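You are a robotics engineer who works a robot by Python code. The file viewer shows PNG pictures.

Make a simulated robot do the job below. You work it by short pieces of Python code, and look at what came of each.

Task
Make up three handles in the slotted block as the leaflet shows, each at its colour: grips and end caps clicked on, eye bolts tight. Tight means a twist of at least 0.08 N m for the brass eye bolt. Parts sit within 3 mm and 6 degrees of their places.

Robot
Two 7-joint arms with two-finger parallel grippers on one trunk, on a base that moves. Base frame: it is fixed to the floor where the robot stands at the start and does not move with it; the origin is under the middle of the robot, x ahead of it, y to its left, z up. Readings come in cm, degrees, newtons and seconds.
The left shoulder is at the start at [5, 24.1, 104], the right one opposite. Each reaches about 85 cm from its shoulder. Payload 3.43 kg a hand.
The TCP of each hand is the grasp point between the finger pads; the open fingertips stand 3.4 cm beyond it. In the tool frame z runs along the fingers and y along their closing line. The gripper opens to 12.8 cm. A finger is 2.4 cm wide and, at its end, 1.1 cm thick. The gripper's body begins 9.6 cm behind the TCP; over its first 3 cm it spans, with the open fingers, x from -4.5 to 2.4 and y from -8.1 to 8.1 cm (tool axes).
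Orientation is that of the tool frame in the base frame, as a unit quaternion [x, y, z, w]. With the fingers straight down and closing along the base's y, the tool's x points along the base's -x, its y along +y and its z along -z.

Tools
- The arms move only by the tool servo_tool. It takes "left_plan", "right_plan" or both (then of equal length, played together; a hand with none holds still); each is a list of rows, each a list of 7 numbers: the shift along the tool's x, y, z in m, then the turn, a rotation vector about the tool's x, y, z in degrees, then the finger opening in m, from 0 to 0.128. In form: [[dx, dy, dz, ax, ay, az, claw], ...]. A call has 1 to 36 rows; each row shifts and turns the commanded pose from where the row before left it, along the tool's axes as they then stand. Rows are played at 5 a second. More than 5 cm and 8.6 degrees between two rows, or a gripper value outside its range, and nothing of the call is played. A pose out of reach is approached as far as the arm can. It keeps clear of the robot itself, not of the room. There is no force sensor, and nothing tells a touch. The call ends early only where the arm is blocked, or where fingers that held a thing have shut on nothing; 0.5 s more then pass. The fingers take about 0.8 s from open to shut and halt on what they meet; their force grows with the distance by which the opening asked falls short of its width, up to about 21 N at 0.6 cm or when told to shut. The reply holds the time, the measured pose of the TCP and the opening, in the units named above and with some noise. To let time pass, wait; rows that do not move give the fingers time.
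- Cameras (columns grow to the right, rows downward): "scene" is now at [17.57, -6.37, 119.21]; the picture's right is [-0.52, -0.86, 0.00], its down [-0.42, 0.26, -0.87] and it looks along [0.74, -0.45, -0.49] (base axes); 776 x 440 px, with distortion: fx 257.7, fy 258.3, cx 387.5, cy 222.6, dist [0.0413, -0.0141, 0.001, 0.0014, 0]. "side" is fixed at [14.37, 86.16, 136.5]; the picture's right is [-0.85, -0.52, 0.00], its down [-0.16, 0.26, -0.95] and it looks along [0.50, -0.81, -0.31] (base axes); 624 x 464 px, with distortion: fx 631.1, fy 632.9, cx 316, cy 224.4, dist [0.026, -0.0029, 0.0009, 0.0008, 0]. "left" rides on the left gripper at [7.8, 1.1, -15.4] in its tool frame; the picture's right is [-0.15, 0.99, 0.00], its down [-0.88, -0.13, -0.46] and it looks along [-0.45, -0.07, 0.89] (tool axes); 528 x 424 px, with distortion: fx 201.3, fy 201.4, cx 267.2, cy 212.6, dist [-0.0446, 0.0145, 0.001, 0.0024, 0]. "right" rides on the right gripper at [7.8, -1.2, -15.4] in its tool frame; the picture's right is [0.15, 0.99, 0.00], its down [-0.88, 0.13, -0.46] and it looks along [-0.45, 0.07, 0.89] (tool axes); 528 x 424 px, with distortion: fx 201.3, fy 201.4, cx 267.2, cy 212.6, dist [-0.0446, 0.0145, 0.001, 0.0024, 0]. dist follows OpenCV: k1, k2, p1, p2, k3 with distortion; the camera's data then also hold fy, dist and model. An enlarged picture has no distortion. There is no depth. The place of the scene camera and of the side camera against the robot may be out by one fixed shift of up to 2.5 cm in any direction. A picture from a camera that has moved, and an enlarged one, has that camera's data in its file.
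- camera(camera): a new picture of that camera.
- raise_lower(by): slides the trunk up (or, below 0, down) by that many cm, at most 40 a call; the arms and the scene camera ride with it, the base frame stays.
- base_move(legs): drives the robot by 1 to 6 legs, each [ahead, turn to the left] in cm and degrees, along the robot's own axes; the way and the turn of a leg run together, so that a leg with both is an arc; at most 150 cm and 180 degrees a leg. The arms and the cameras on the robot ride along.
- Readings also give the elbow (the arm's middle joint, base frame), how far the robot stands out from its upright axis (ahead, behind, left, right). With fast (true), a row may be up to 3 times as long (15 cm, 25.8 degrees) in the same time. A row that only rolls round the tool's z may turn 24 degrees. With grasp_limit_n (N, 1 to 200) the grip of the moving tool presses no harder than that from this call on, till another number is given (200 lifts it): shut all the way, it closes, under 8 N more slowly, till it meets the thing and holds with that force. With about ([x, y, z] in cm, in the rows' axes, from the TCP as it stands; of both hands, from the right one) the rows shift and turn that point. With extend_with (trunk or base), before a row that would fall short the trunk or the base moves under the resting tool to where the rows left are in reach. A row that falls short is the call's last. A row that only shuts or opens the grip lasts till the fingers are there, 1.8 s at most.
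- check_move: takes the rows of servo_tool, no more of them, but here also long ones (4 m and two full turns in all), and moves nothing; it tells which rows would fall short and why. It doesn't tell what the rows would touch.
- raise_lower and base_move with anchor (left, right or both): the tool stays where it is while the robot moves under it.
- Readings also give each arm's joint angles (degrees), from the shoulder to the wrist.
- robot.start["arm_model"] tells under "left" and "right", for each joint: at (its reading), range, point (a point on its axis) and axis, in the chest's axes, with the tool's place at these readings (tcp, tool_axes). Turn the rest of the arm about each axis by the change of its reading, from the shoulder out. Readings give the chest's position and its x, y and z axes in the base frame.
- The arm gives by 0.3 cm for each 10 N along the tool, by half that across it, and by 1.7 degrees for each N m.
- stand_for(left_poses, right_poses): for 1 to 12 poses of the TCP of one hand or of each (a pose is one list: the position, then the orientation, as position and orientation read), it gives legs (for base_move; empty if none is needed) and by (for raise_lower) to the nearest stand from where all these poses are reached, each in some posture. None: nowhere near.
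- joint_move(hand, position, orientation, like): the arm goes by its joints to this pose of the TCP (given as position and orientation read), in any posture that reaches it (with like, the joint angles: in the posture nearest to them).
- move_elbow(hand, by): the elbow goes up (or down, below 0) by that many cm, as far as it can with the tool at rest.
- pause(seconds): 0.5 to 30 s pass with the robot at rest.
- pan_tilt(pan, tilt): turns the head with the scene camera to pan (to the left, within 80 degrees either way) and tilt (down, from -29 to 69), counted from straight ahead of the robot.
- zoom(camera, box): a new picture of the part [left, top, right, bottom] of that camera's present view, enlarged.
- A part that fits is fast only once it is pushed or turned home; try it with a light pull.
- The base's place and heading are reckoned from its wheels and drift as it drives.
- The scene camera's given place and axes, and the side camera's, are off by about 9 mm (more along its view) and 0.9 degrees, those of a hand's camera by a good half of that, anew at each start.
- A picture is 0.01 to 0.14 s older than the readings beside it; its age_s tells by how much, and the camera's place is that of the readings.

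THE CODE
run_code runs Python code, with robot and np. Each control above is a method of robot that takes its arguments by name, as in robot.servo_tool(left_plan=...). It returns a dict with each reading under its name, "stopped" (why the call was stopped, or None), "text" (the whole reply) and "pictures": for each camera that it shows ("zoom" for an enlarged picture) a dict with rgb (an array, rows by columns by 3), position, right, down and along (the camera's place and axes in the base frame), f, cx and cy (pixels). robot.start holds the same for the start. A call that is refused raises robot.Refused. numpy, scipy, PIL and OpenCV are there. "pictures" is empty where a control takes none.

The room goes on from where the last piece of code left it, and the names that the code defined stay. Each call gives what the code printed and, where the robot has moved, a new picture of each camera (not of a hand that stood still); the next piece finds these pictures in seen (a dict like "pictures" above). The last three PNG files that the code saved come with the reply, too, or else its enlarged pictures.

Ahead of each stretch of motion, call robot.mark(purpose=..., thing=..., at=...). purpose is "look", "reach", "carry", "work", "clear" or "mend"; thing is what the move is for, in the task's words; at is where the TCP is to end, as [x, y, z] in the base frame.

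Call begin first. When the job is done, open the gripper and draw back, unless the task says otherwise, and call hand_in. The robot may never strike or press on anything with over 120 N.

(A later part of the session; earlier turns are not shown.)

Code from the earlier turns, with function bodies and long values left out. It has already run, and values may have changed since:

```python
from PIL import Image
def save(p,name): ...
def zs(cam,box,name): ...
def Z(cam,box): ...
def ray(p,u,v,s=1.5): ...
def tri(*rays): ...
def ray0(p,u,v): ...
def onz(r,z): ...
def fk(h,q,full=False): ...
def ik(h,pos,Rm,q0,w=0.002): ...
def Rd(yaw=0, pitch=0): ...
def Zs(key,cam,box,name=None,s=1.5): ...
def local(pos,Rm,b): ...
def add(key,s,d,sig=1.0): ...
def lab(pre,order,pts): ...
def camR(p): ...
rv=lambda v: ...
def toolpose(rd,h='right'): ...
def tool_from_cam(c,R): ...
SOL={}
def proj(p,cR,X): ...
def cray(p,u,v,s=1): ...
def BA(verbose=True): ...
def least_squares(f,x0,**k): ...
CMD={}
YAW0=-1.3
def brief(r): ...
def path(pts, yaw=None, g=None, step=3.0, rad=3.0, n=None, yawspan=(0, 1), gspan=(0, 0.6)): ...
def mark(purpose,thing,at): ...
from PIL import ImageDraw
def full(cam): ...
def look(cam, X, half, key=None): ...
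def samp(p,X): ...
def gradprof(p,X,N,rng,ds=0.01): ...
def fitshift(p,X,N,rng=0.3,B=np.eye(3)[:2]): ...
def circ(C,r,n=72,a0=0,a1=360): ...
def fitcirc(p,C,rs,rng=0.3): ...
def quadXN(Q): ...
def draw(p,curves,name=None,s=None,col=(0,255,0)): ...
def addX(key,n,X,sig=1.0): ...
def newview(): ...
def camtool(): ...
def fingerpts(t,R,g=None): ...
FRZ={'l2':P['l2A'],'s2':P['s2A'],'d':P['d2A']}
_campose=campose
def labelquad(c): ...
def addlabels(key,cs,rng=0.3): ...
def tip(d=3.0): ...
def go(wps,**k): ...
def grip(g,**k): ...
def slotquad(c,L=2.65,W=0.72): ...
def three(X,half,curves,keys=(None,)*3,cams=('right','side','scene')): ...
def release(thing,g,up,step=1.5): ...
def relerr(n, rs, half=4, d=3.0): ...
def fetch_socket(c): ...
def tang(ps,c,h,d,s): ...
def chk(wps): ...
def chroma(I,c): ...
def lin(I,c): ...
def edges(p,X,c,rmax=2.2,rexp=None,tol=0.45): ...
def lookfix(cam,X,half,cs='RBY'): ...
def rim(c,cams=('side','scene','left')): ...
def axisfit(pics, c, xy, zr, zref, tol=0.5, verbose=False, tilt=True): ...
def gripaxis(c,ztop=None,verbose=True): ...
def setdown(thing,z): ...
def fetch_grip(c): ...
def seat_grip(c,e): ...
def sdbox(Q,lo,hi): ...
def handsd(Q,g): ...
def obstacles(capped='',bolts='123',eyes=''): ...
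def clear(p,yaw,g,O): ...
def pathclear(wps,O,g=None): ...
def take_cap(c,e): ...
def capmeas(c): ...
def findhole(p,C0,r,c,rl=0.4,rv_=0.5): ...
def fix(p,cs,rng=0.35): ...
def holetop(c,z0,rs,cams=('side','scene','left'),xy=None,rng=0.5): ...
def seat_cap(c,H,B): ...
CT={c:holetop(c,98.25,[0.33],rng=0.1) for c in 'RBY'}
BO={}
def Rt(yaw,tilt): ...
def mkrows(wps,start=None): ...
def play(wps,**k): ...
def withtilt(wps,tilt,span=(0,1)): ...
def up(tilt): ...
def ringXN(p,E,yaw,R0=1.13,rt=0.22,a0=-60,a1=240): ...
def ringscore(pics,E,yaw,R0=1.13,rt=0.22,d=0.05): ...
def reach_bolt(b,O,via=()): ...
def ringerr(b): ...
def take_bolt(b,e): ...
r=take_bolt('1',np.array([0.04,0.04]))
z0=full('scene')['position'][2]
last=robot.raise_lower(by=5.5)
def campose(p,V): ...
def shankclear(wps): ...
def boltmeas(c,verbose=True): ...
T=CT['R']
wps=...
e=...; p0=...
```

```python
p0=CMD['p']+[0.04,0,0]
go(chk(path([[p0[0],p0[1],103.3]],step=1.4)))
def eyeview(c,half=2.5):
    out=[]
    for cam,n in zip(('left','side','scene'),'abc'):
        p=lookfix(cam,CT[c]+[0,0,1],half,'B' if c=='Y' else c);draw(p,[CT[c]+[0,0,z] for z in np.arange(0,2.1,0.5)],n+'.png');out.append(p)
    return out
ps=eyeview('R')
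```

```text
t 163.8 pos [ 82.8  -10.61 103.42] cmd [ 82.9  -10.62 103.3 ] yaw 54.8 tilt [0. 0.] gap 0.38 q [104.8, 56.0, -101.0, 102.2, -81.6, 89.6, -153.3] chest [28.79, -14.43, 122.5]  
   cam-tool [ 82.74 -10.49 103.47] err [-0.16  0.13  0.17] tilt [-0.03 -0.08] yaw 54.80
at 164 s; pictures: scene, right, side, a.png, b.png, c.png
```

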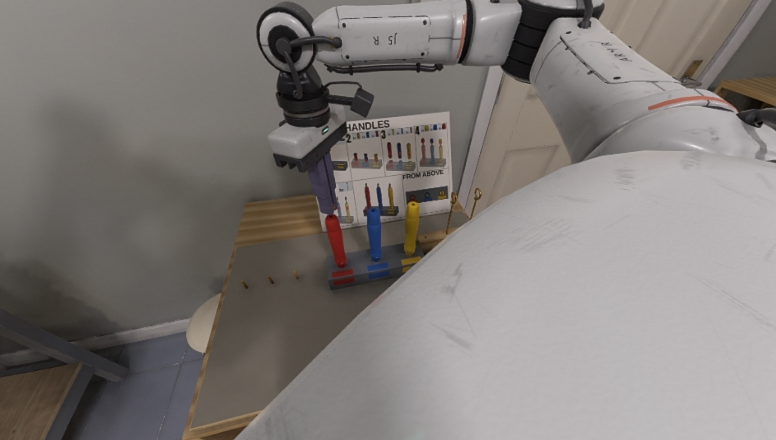

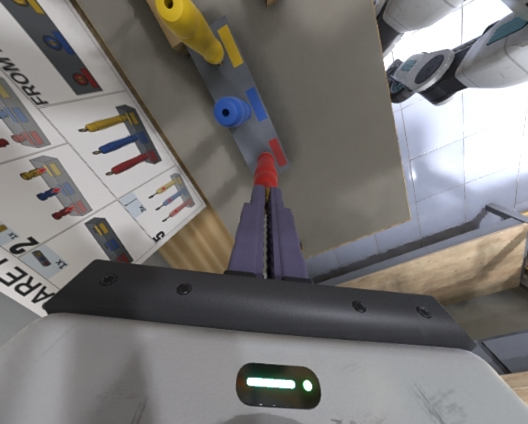

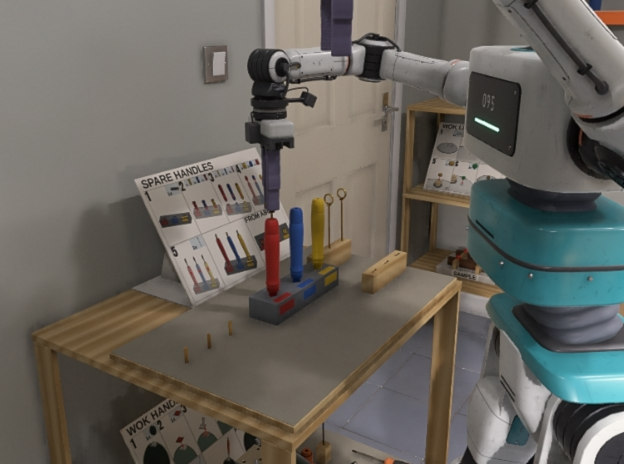

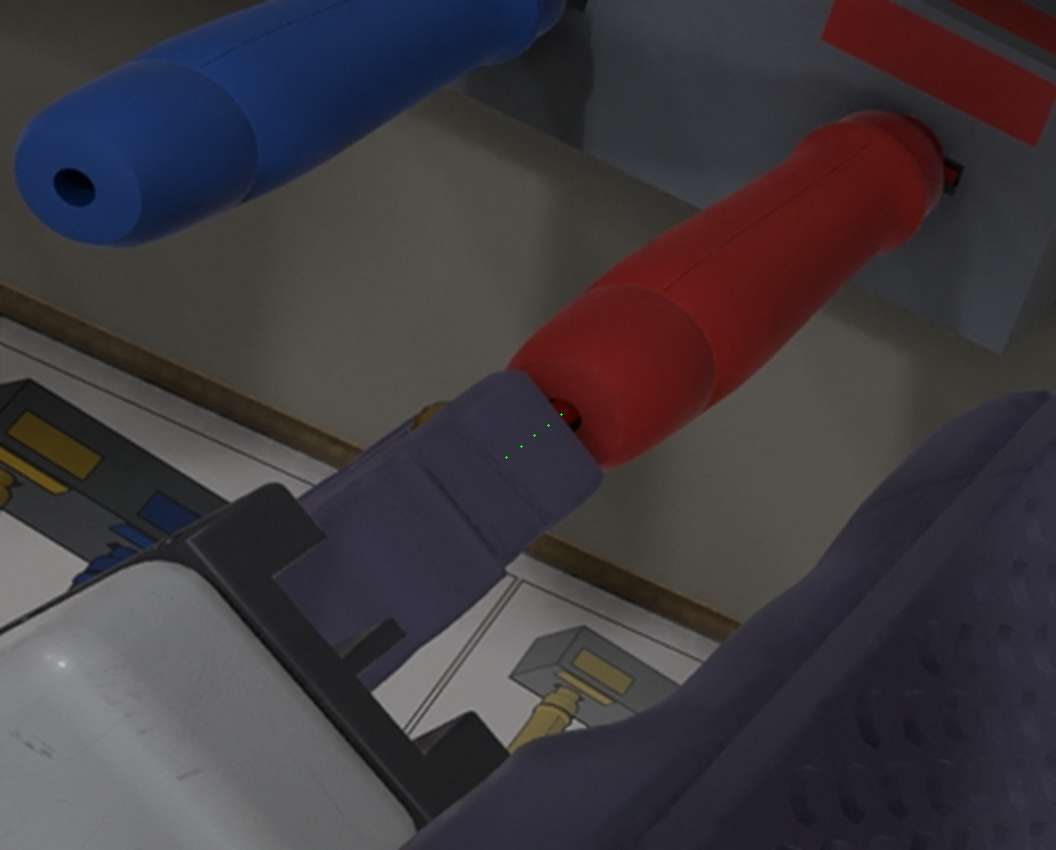

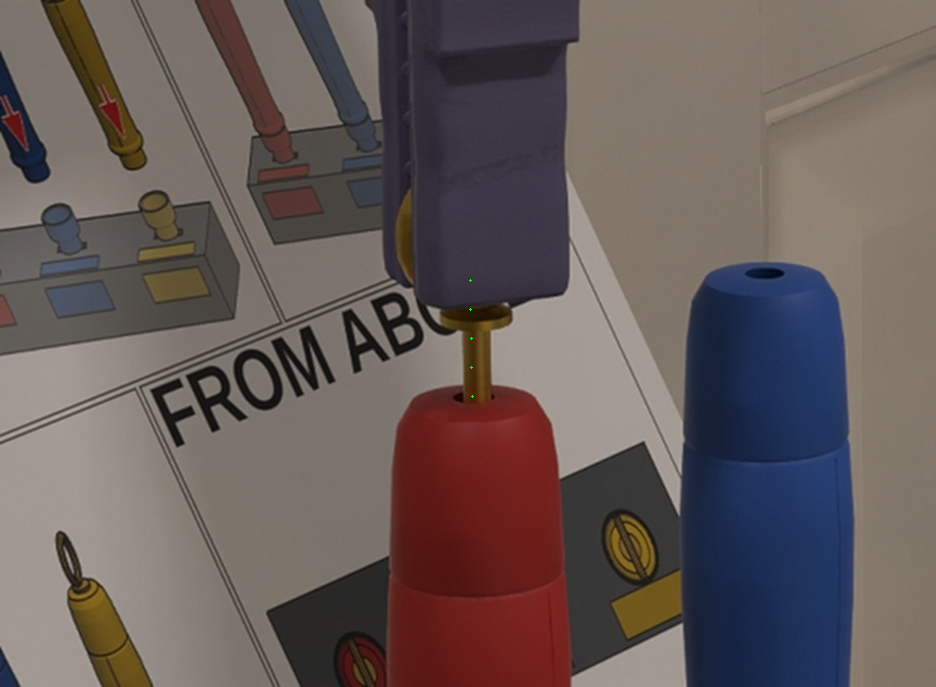

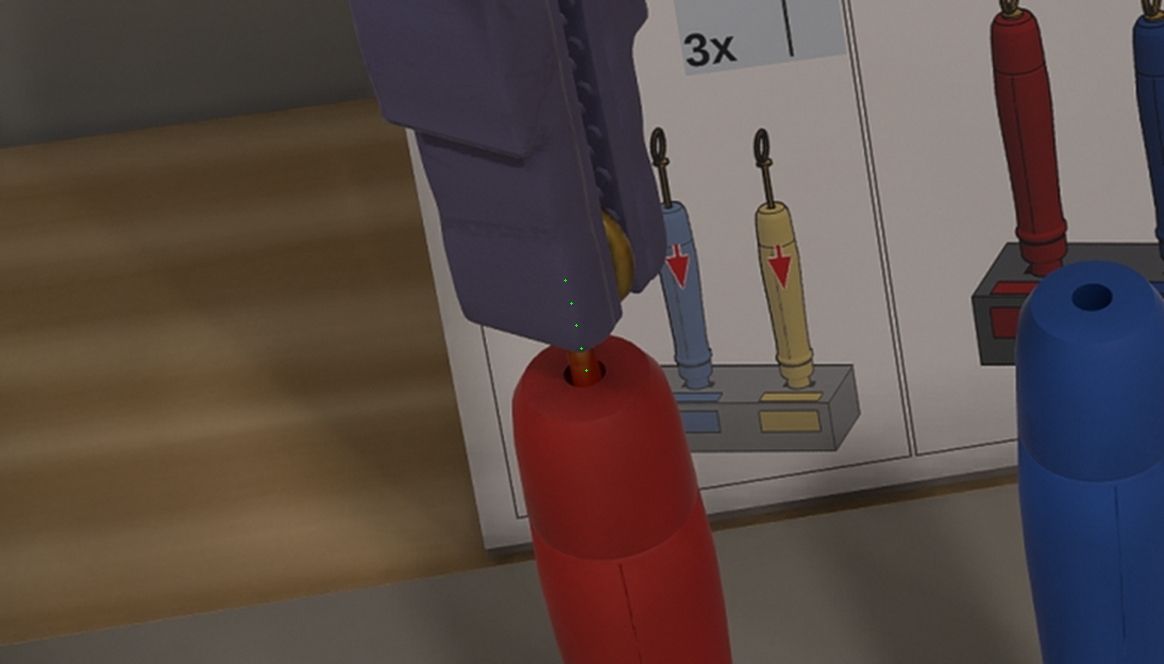

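```python
def crop(p,X,half,s=4):
    u,v=proj(p,campose(p,SOL),X);c=campose(p,SOL);h=p['f']*half/((X-c[0])@c[1][:,2])
    return Image.fromarray(p['rgb']).transform((500,500),Image.EXTENT,(u-h+.5,v-h+.5,u+h+.5,v+h+.5),Image.BICUBIC)
STRIP=[]
def snap(c,label=''):
    p=look('side',CT[c]+[0,0,1],2.5);im=crop(p,CT[c]+[0,0,1],2.0);d=ImageDraw.Draw(im);cR=campose(p,SOL)
    u0=proj(p,cR,CT[c]+[0,0,1]);k=250/(p['f']*2/((CT[c]+[0,0,1]-cR[0])@cR[1][:,2]))
    for z in np.arange(0,1.01,0.2):
        u,v=(proj(p,cR,CT[c]+[0,0,z])-u0)*k+250;d.line([u-95,v,u-80,v],fill=(0,255,0));d.line([u+80,v,u+95,v],fill=(0,255,0))
    d.text((5,5),'%s z%.2f yaw%.0f gap%.2f'%(label,CMD['p'][2],CMD['yaw'],last['right_finger_gap']),fill=(255,255,0));STRIP.append(im)
def strip(n=3,name='a.png'):
    ims=STRIP[-n:];W=Image.new('RGB',(500*min(3,len(ims)),500*((len(ims)+2)//3)))
    for i,im in enumerate(ims): W.paste(im,(500*(i%3),500*(i//3)))
    W.save(name)
snap('R')
p0=CMD['p']+[0.08,0.01,0]
go(path([p0-[0,0,0.2],[p0[0],p0[1],102.3]],n=5,rad=0.1));snap('R');strip(2)
```

```text
t 164.9 pos [ 82.94 -10.63 102.52] cmd [ 82.98 -10.61 102.3 ] yaw 54.8 tilt [0. 0.] gap 0.38 q [103.8, 56.1, -101.3, 102.2, -82.5, 88.6, -153.4] chest [28.77, -14.43, 122.51]  
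   cam-tool [ 82.85 -10.48 102.39] err [-0.14  0.14  0.09] tilt [-0.03 -0.03] yaw 54.83
at 165 s; pictures: scene, right, side, a.png
```

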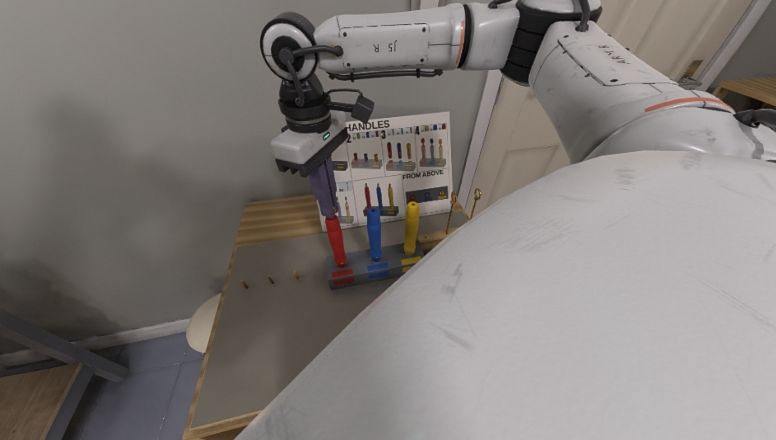

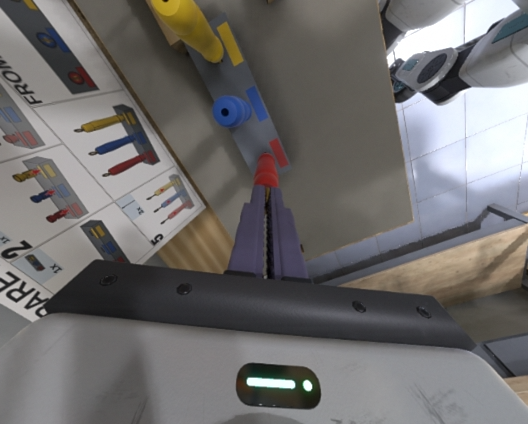

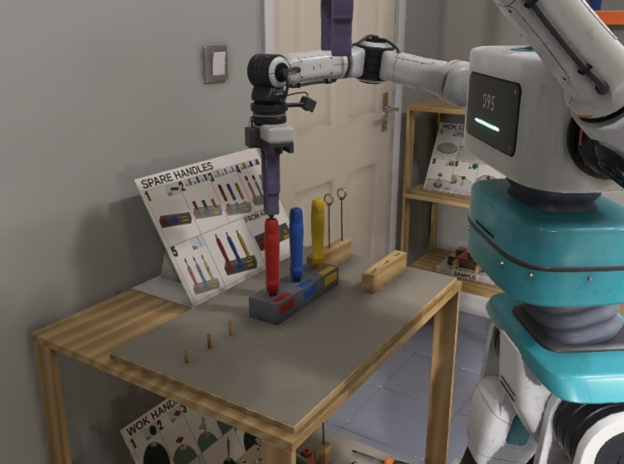

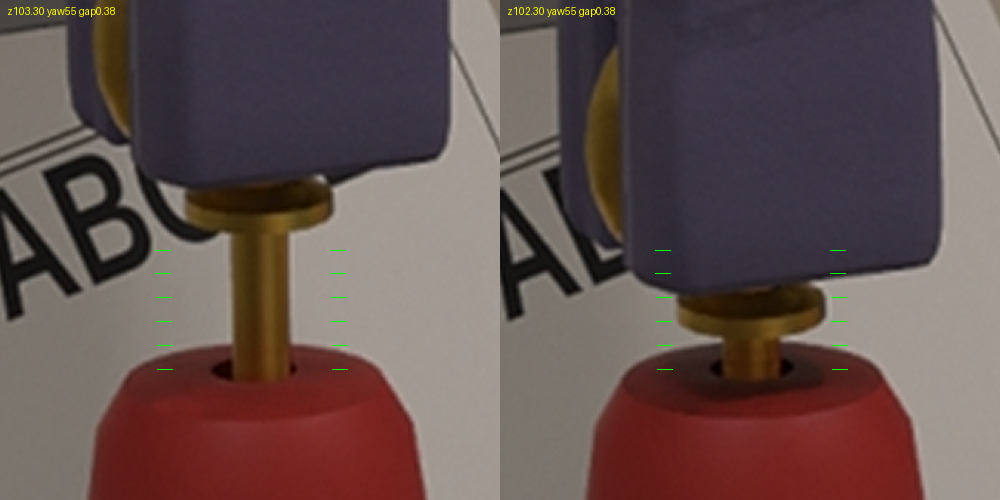

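```python
def turn(deg,dz=0,rate=18,g=None,dxy=(0,0),**k):
    n=int(np.ceil(abs(deg)/rate));p0=CMD['p'].copy();y0=CMD['yaw'];g=CMD['g'] if g is None else g;d=np.array([*dxy,dz])
    try: return go([(p0+d*(i+1)/n,y0-deg*(i+1)/n,g) for i in range(n)],**k)
    except robot.Refused as ex:
        print('refused',ex);s=np.sign(deg)*8
        return go([(p0+d,y0-s,g)]+[(p0+d,y0-s-(deg-s)*(i+1)/n,g) for i in range(n)],**k)
mark('work','eye bolt of the red handle',CMD['p']-[0,0,0.2])
turn(180,-0.15,grasp_limit_n=10);snap('R');strip(2)
draw(look('scene',SOL['slotR']+[0,0,2],4),[],'b.png')
```

```text
t 167.4 pos [ 82.92 -10.7  102.55] cmd [ 82.98 -10.61 102.15] yaw -125.2 tilt [0.26 0.  ] gap 0.41 q [108.4, 55.3, -107.5, 102.3, -80.6, 85.6, 26.4] chest [28.73, -14.38, 122.6]  
   cam-tool [ 82.76 -10.43 102.42] err [-0.22  0.18  0.27] tilt [0.23 0.12] yaw -125.12
at 167 s; pictures: scene, right, side, a.png, b.png
```

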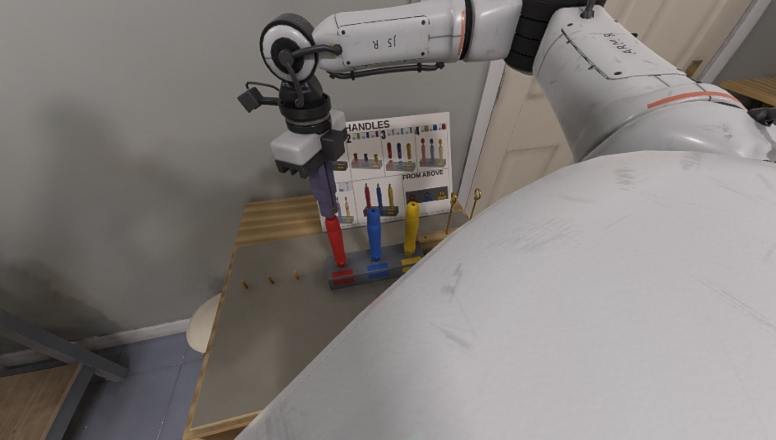

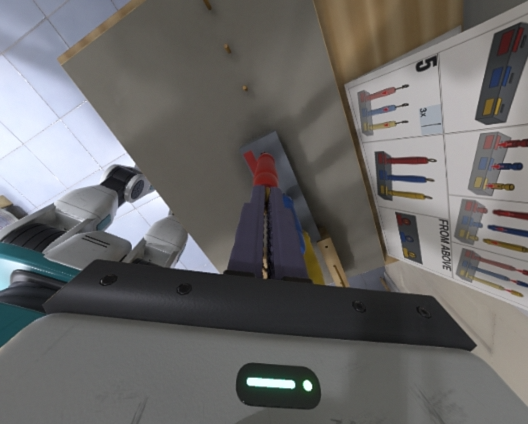

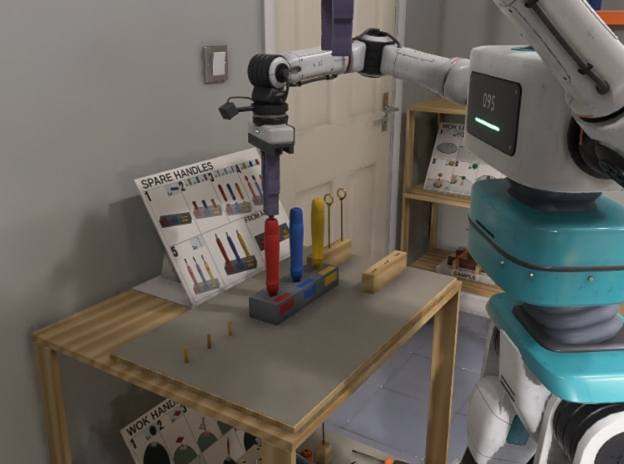

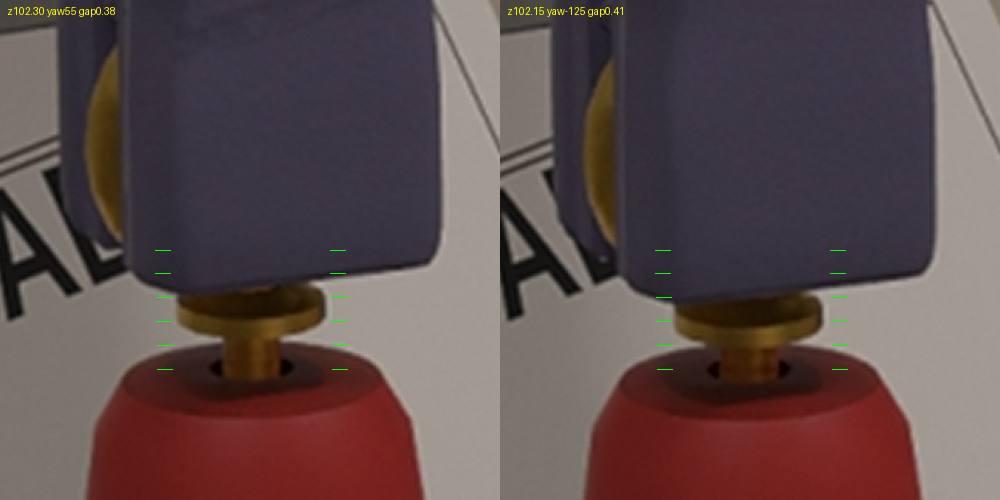

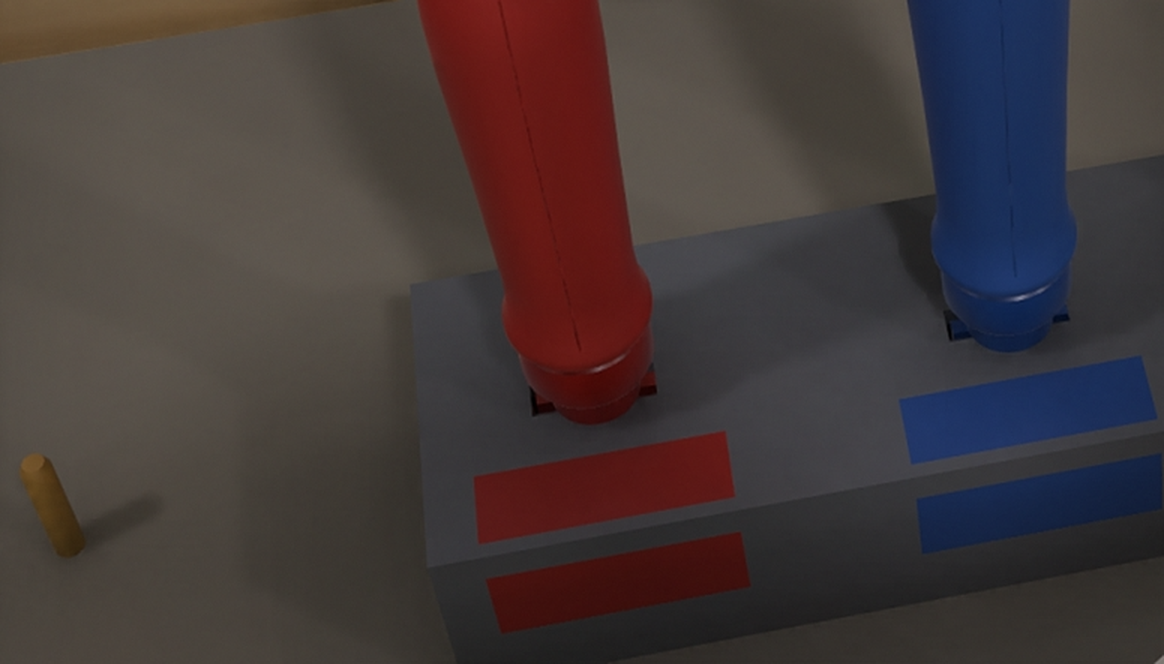

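```python
def stroke(zgrip,deg=180,feed=0.06,back=180,xy=None,rate=20):
    p0=CMD['p'].copy();y0=CMD['yaw'];p1=np.array([*(p0[:2] if xy is None else xy),zgrip])
    w=[(p0,y0,4.0)]+[(p0+(p1-p0)*min(1,(i+1)/3),y0+back*(i+1)/8,4.0) for i in range(8)]+[(p1,y0+back,0)]
    n=int(np.ceil(deg/rate));w+=[(p1-[0,0,feed*deg/180*(i+1)/n],y0+back-deg*(i+1)/n,0) for i in range(n)]
    return go(w)
turn(136,-0.0,rate=20);snap('R')
stroke(102.0+0.33+0.05);snap('R');strip(3)
```

```text
t 169.1 pos [ 82.88 -10.7  102.4 ] cmd [ 82.98 -10.61 102.15] yaw 98.8 tilt [0.07 0.09] gap 0.41 q [112.9, 54.5, -113.6, 102.3, -78.1, 82.7, 161.7] chest [28.76, -14.37, 122.61]  
   cam-tool [ 82.75 -10.49 102.48] err [-0.24  0.13  0.33] tilt [-0.1   0.13] yaw 98.79
t 176.3 pos [ 82.85 -10.54 102.52] cmd [ 82.98 -10.61 102.32] yaw 99.1 tilt [-0.09  0.07] gap 0.41 q [112.8, 54.4, -113.6, 102.1, -78.0, 82.7, 161.4] chest [28.66, -14.45, 122.52]  
   cam-tool [ 82.79 -10.32 102.39] err [-0.2   0.29  0.07] tilt [-0.07  0.04] yaw 98.98
at 176 s; pictures: scene, right, side, a.png
```

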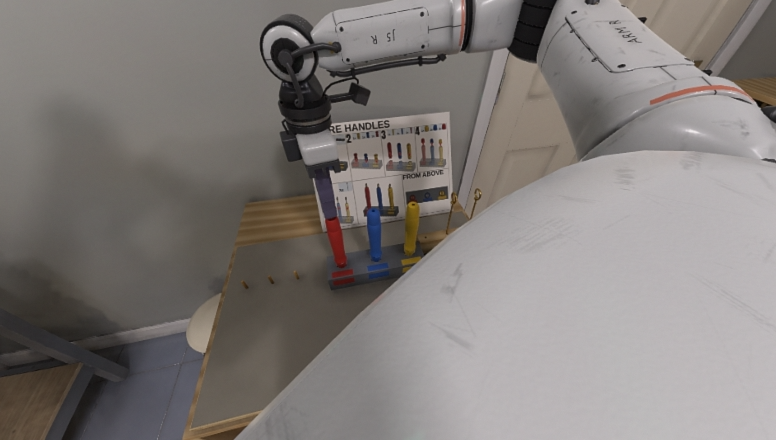

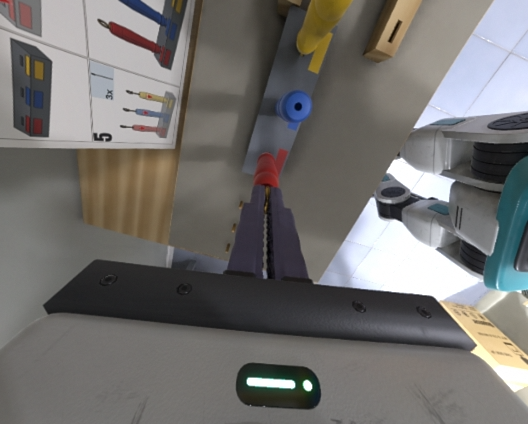

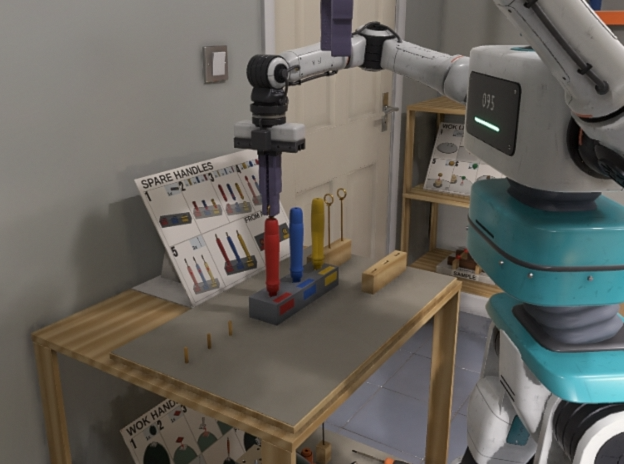

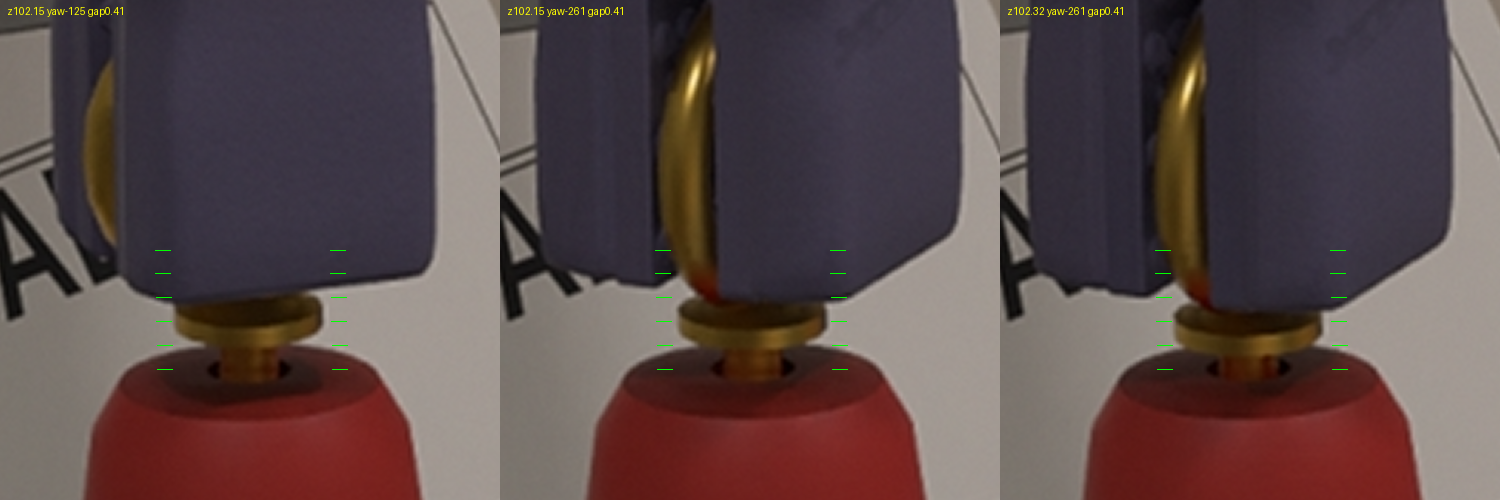

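```python
gap=0.29
for k in range(4):
    r=stroke(102.0+gap+0.08,feed=0.05,rate=22.5);gap-=0.05;snap('R')
    if r['right_finger_gap']>0.47: break
strip(5)
```

```text
t 183.6 pos [ 82.88 -10.55 102.49] cmd [ 82.98 -10.61 102.32] yaw 98.9 tilt [-0.16 -0.01] gap 0.41 q [112.8, 54.3, -113.7, 102.0, -77.9, 82.8, 161.4] chest [28.67, -14.46, 122.5]  
   cam-tool [ 82.81 -10.32 102.36] err [-0.17  0.3   0.04] tilt [-0.12 -0.08] yaw 98.91
t 191.5 pos [ 82.92 -10.57 102.27] cmd [ 82.98 -10.61 102.27] yaw 98.9 tilt [-0.09  0.07] gap 0.41 q [113.4, 54.2, -114.5, 102.1, -77.7, 82.2, 161.5] chest [28.65, -14.46, 122.52]  
   cam-tool [ 82.89 -10.28 102.2 ] err [-0.09  0.34 -0.07] tilt [-0.09  0.14] yaw 98.89
t 198.6 pos [ 82.89 -10.65 102.2 ] cmd [ 82.98 -10.61 102.22] yaw 99.1 tilt [-0.03  0.32] gap 0.41 q [112.4, 54.8, -113.4, 102.4, -78.4, 82.5, 161.4] chest [28.69, -14.51, 122.56]  
   cam-tool [ 82.83 -10.49 102.23] err [-0.16  0.12  0.01] tilt [-0.07  0.24] yaw 99.01
t 205.9 pos [ 82.87 -10.6  102.04] cmd [ 82.98 -10.61 102.17] yaw 98.9 tilt [-0.16 -0.01] gap 0.41 q [111.8, 54.4, -112.9, 102.1, -78.6, 82.8, 161.5] chest [28.7, -14.5, 122.56]  
   cam-tool [ 82.79 -10.36 102.16] err [-0.19  0.25 -0.01] tilt [-0.17 -0.04] yaw 99.06
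at 206 s; pictures: scene, side, a.png
```

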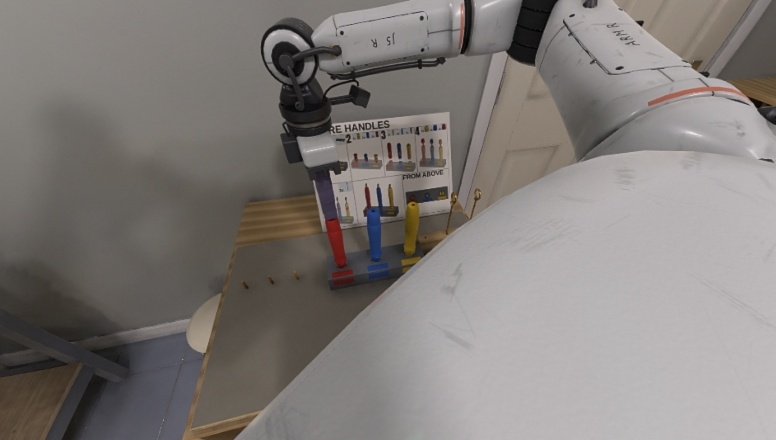

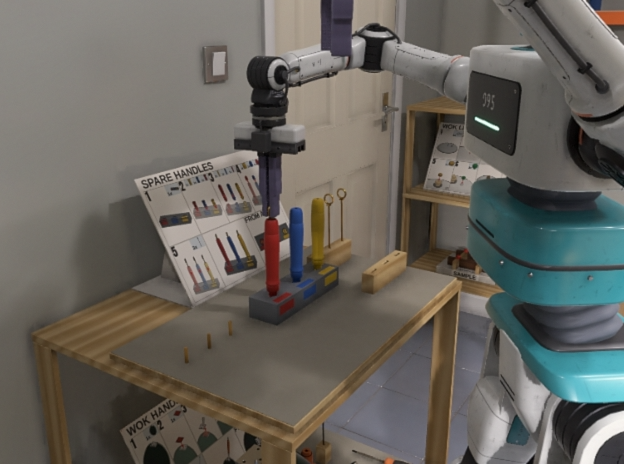

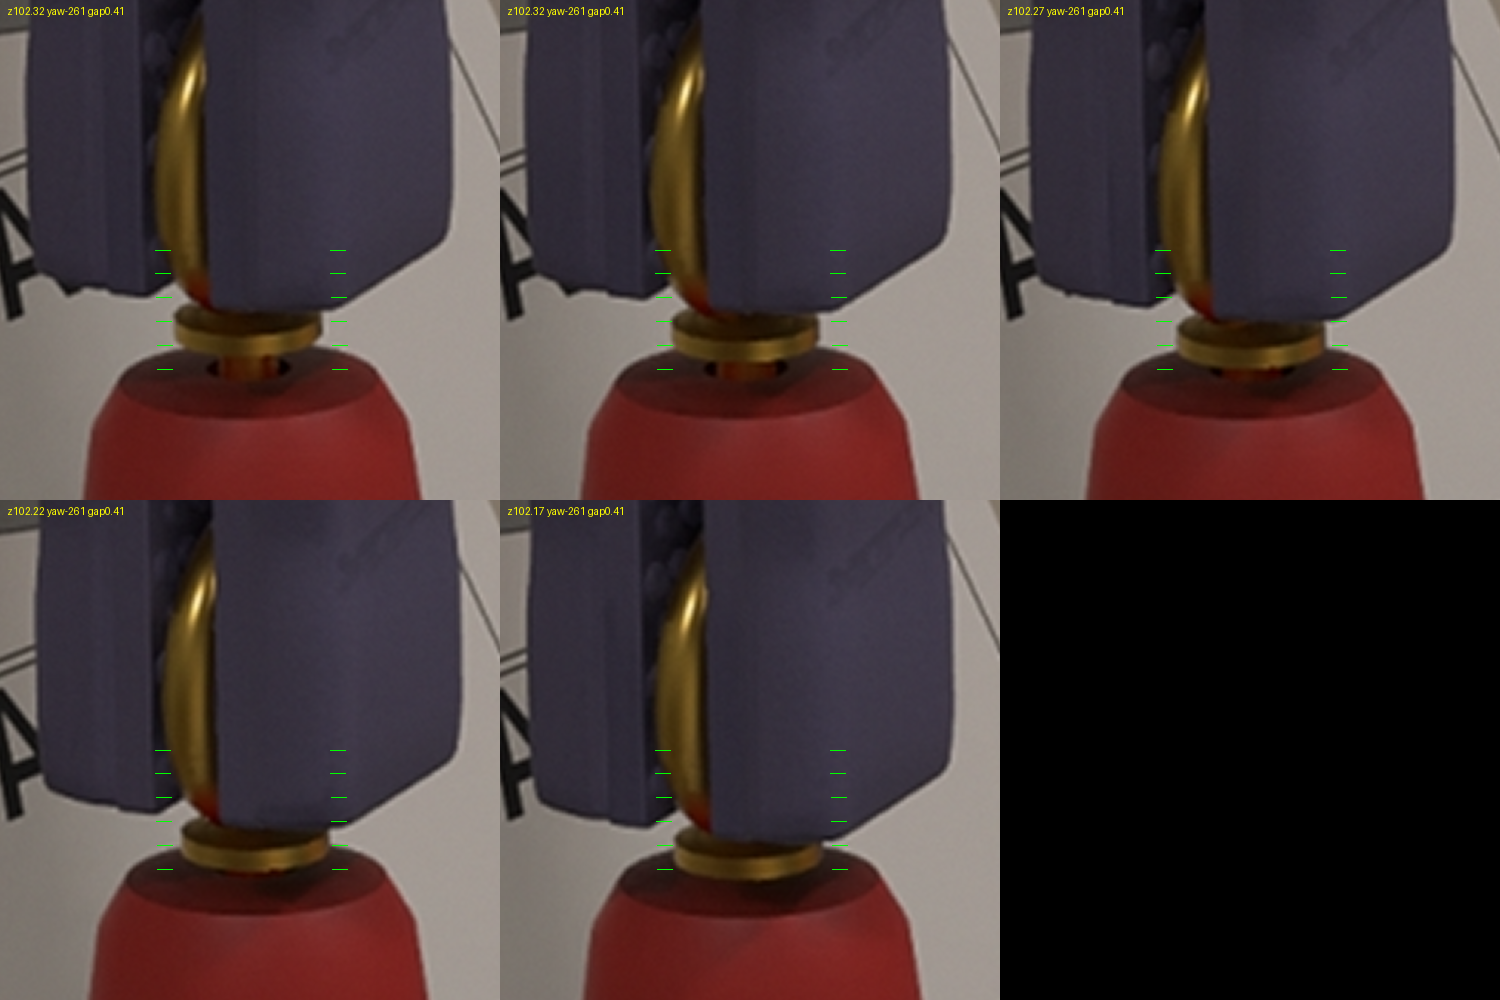

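```python
def tighten(c,zgrip,first=60,step=40,lim=0.47,total=180):
    r=stroke(zgrip,deg=first,feed=0.05,rate=15);snap(c);done=first
    while r['right_finger_gap']<lim and done<total-1:
        d=min(step,total-done);r=turn(d,-0.05*d/180,rate=14);snap(c);done+=d
    return r
n0=len(STRIP);r=tighten('R',102.2);strip(len(STRIP)-n0)
```

```text
t 212.3 pos [ 82.8  -10.67 102.22] cmd [ 82.98 -10.61 102.18] yaw -141.1 tilt [0.11 0.04] gap 0.41 q [108.1, 55.3, -107.6, 102.3, -80.7, 85.4, 42.4] chest [28.71, -14.51, 122.5]  
   cam-tool [ 82.85 -10.51 102.23] err [-0.14  0.1   0.04] tilt [0.1  0.05] yaw -141.13
t 213.2 pos [ 82.83 -10.65 102.21] cmd [ 82.98 -10.61 102.17] yaw 179.0 tilt [-0.   -0.11] gap 0.41 q [110.0, 54.8, -110.1, 102.1, -79.6, 84.3, 81.9] chest [28.8, -14.4, 122.44]  
   cam-tool [ 82.85 -10.42 102.22] err [-0.14  0.19  0.05] tilt [ 0.02 -0.04] yaw 178.99
t 214.1 pos [ 82.82 -10.72 102.2 ] cmd [ 82.98 -10.61 102.16] yaw 138.9 tilt [ 0. -0.] gap 0.41 q [111.8, 54.7, -112.4, 102.3, -78.8, 83.2, 121.7] chest [28.81, -14.39, 122.47]  
   cam-tool [ 82.81 -10.54 102.22] err [-0.17  0.08  0.06] tilt [0.08 0.03] yaw 139.08
t 215.1 pos [ 82.89 -10.62 102.1 ] cmd [ 82.98 -10.61 102.15] yaw 99.1 tilt [ 0. -0.] gap 0.41 q [113.5, 54.3, -114.8, 102.3, -77.9, 81.9, 161.3] chest [28.79, -14.4, 122.52]  
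   cam-tool [ 82.77 -10.51 102.13] err [-0.22  0.1  -0.02] tilt [ 0.07 -0.03] yaw 99.11
at 215 s; pictures: scene, side, a.png
```

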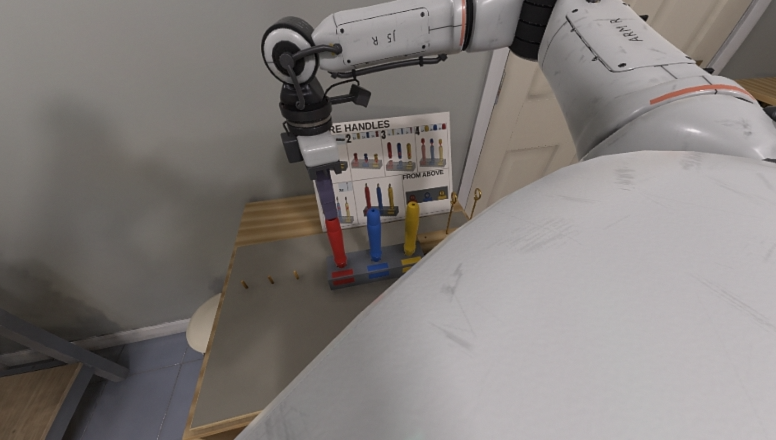

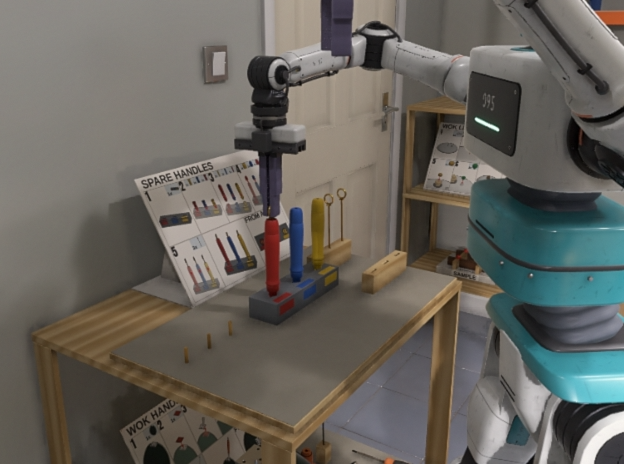

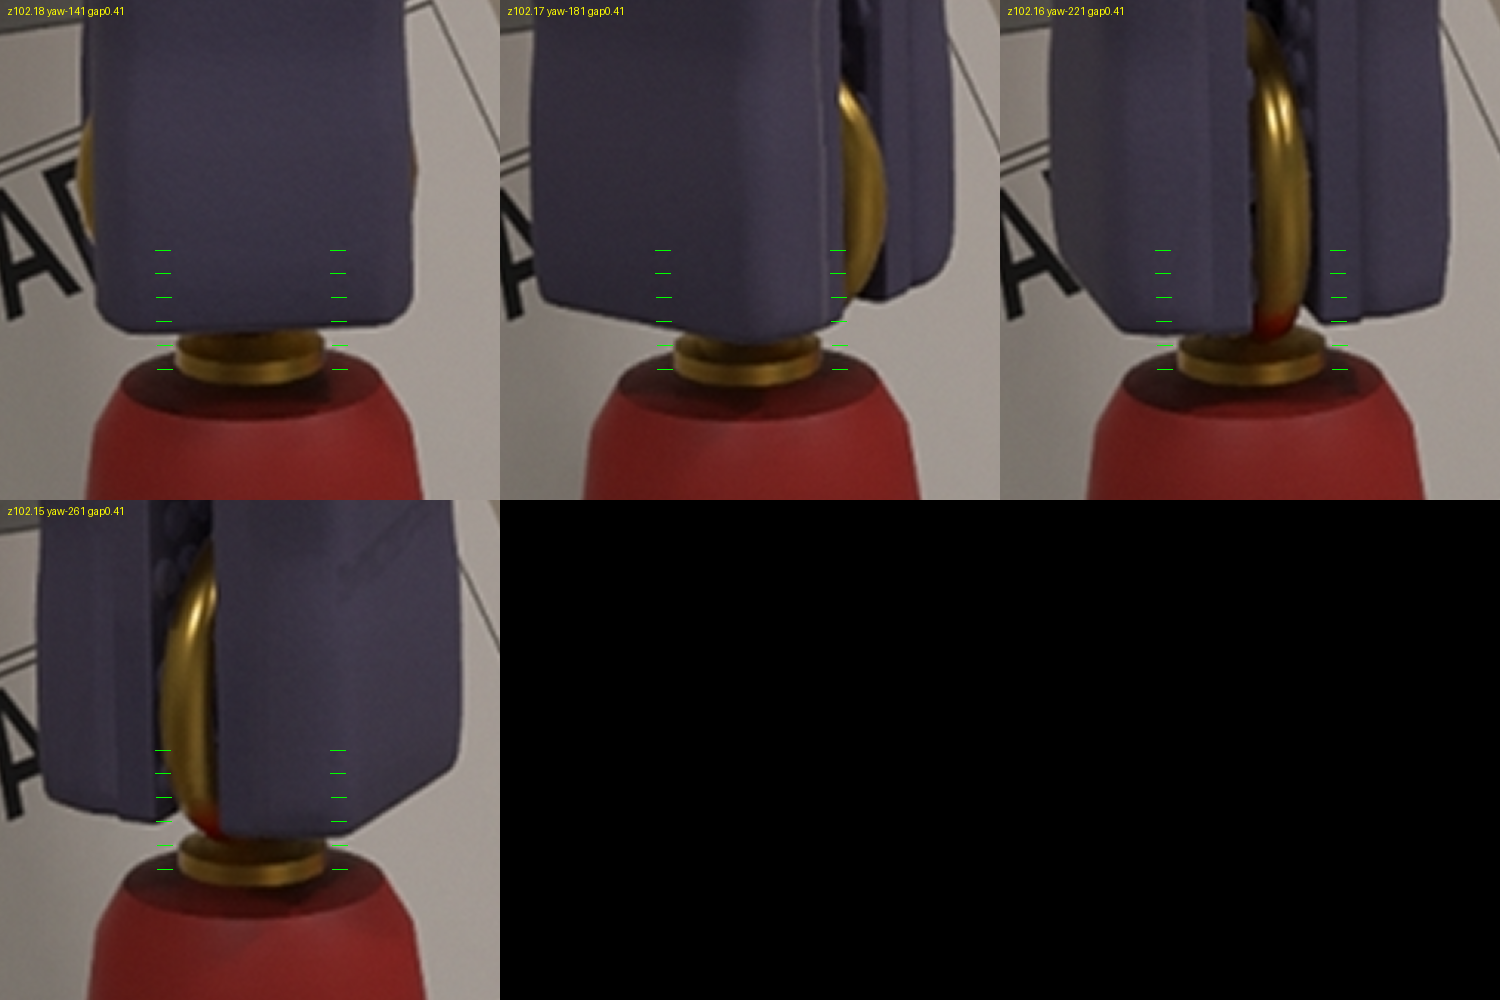

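```python
n0=len(STRIP);r=tighten('R',102.15,first=60,step=30,lim=0.45);strip(len(STRIP)-n0)
draw(look('right',CT['R']+[0,0,1.5],3),[],'b.png');draw(lookfix('scene',SOL['slotR']+[0,0,2],4,'R'),[labelquad('R'),labelquad('B')],'c.png')
```

```text
t 221.4 pos [ 82.95 -10.46 102.3 ] cmd [ 82.98 -10.61 102.13] yaw -140.8 tilt [-0.04  0.11] gap 0.83 q [108.8, 55.2, -108.5, 102.0, -80.1, 85.0, 41.7] chest [28.78, -14.53, 122.39]  
   cam-tool [ 82.83 -10.47 102.11] err [-0.16  0.14 -0.03] tilt [-0.1   0.02] yaw -140.81
at 221 s; pictures: scene, right, side, a.png, b.png, c.png
```

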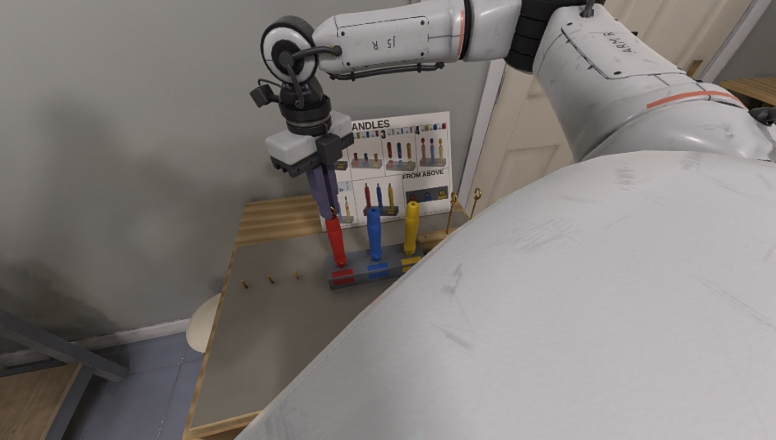

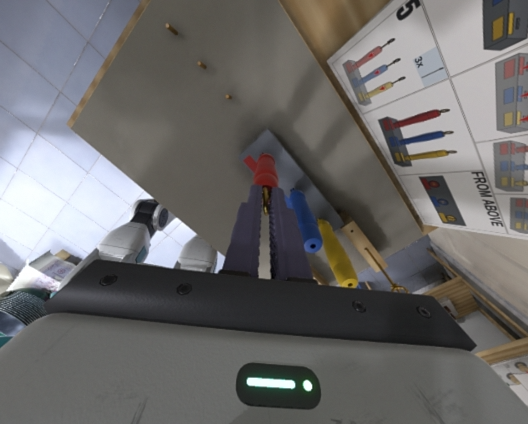

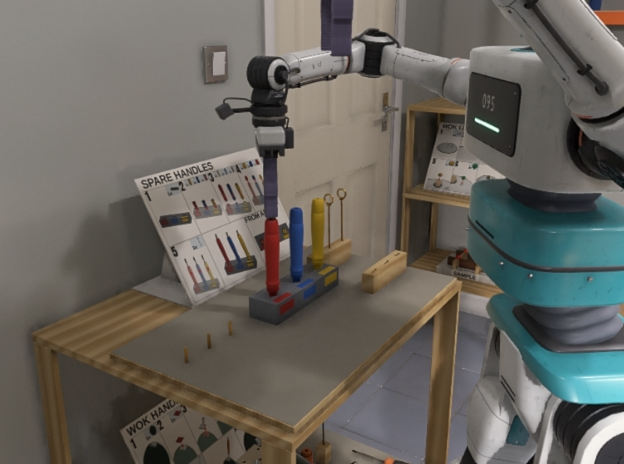

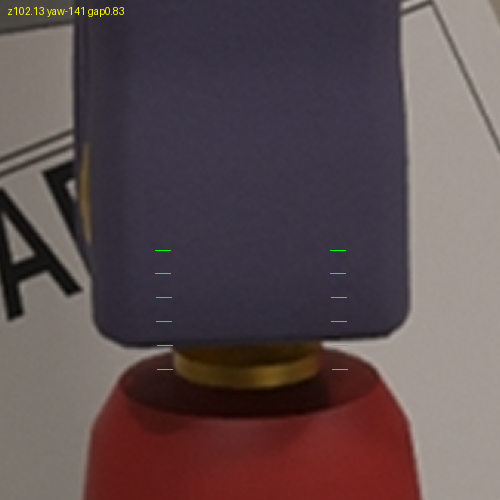

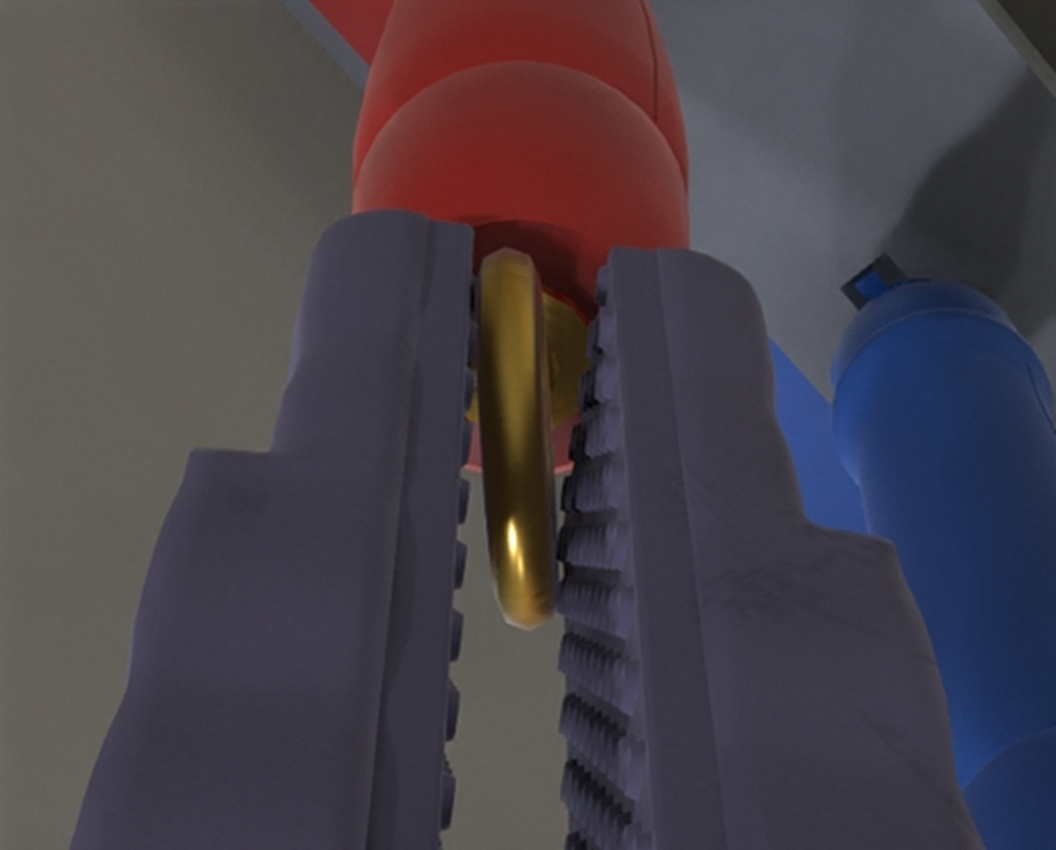

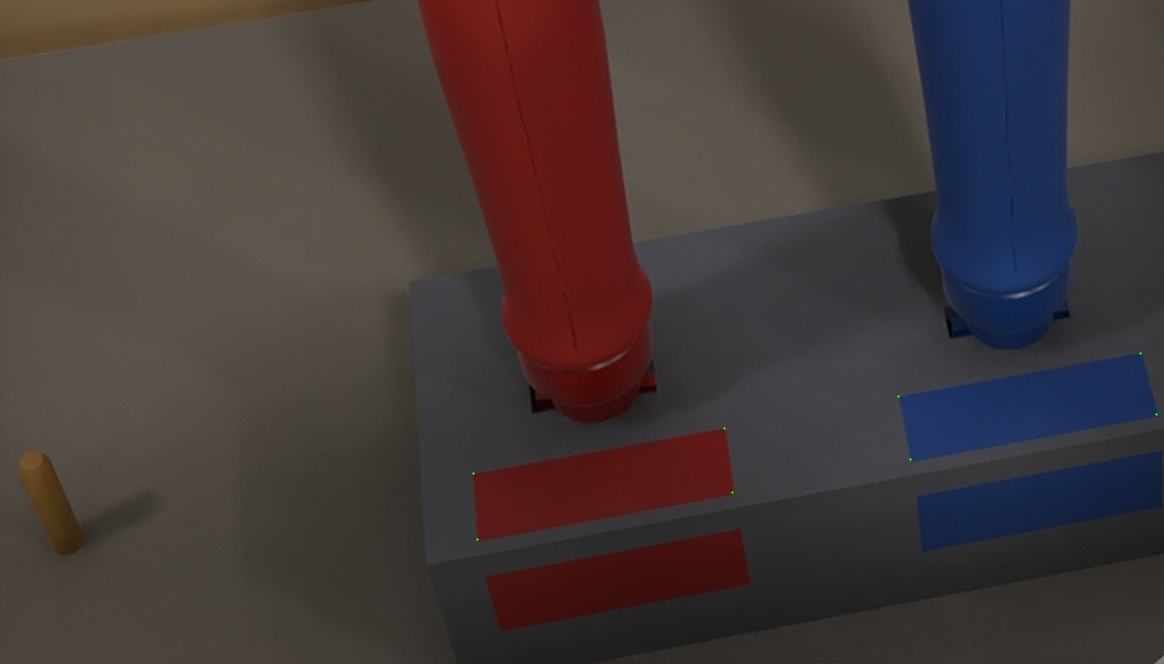

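```python
release('eye bolt of the red handle',3.0,3.6,step=2)
O=obstacles('RBY','23','R');p0=CMD['p'].copy()
def reach_bolt(b,O,via=()):
    E,tl=BO[b];u=up(tl);mark('reach','eye bolt',E+u*2.1)
    wps=path([*via,E+u*10+[0.0,-0.07,0],E+u*5.5+[0.0,-0.07,0]],rad=[1.2]+[3]*len(via),step=3,yaw=YAW0,g=2.0,yawspan=(0,0.92),gspan=(0.2,0.3))
    assert pathclear(wps,O)>0.7
    go(chk(withtilt(wps,tl-[0.12,0])));return ringerr(b)
e=reach_bolt('2',O,[p0+[0.2,-0.5,1.2]])
draw(look('side',CT['R']+[0,0,0],4),[],'b.png');draw(look('scene',CT['R'],4),[],'c.png')
```

```text
t 223.1 pos [ 83.01 -10.61 105.8 ] cmd [ 82.98 -10.61 105.73] yaw -140.8 tilt [-0.04  0.11] gap 2.97 q [111.9, 55.0, -106.1, 100.9, -77.4, 89.7, 41.1] chest [28.78, -14.52, 122.39]  
   cam-tool [ 82.82 -10.44 105.72] err [-0.16  0.17 -0.02] tilt [-0.04  0.08] yaw -140.73
clearance [1.2, 1.8, 1.9, 2.2, 3.6, 4.6, 4.5, 4.5, 4.2, 4.0, 3.9, 4.1, 4.7, 5.4, 5.3, 4.4, 2.8, 1.8, 1.4] (1.2, 'eR', 'f2')
t 227.2 pos [ 86.57 -38.87 100.43] cmd [ 86.56 -38.82 100.32] yaw -1.4 tilt [-0.81 -0.68] gap 2.17 q [113.6, 98.4, -108.2, 104.3, -91.9, 97.0, -136.1] chest [28.8, -14.39, 122.55]  
   cam-tool [ 86.53 -38.67 100.41] err [-0.02  0.14  0.09] tilt [-0.82 -0.74] yaw -1.27
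   ring shift [-0.12  0.08  0.  ] err [ 0.11 -0.01  0.  ] score 0.124
at 227 s; pictures: scene, right, side, a.png, b.png, c.png
```

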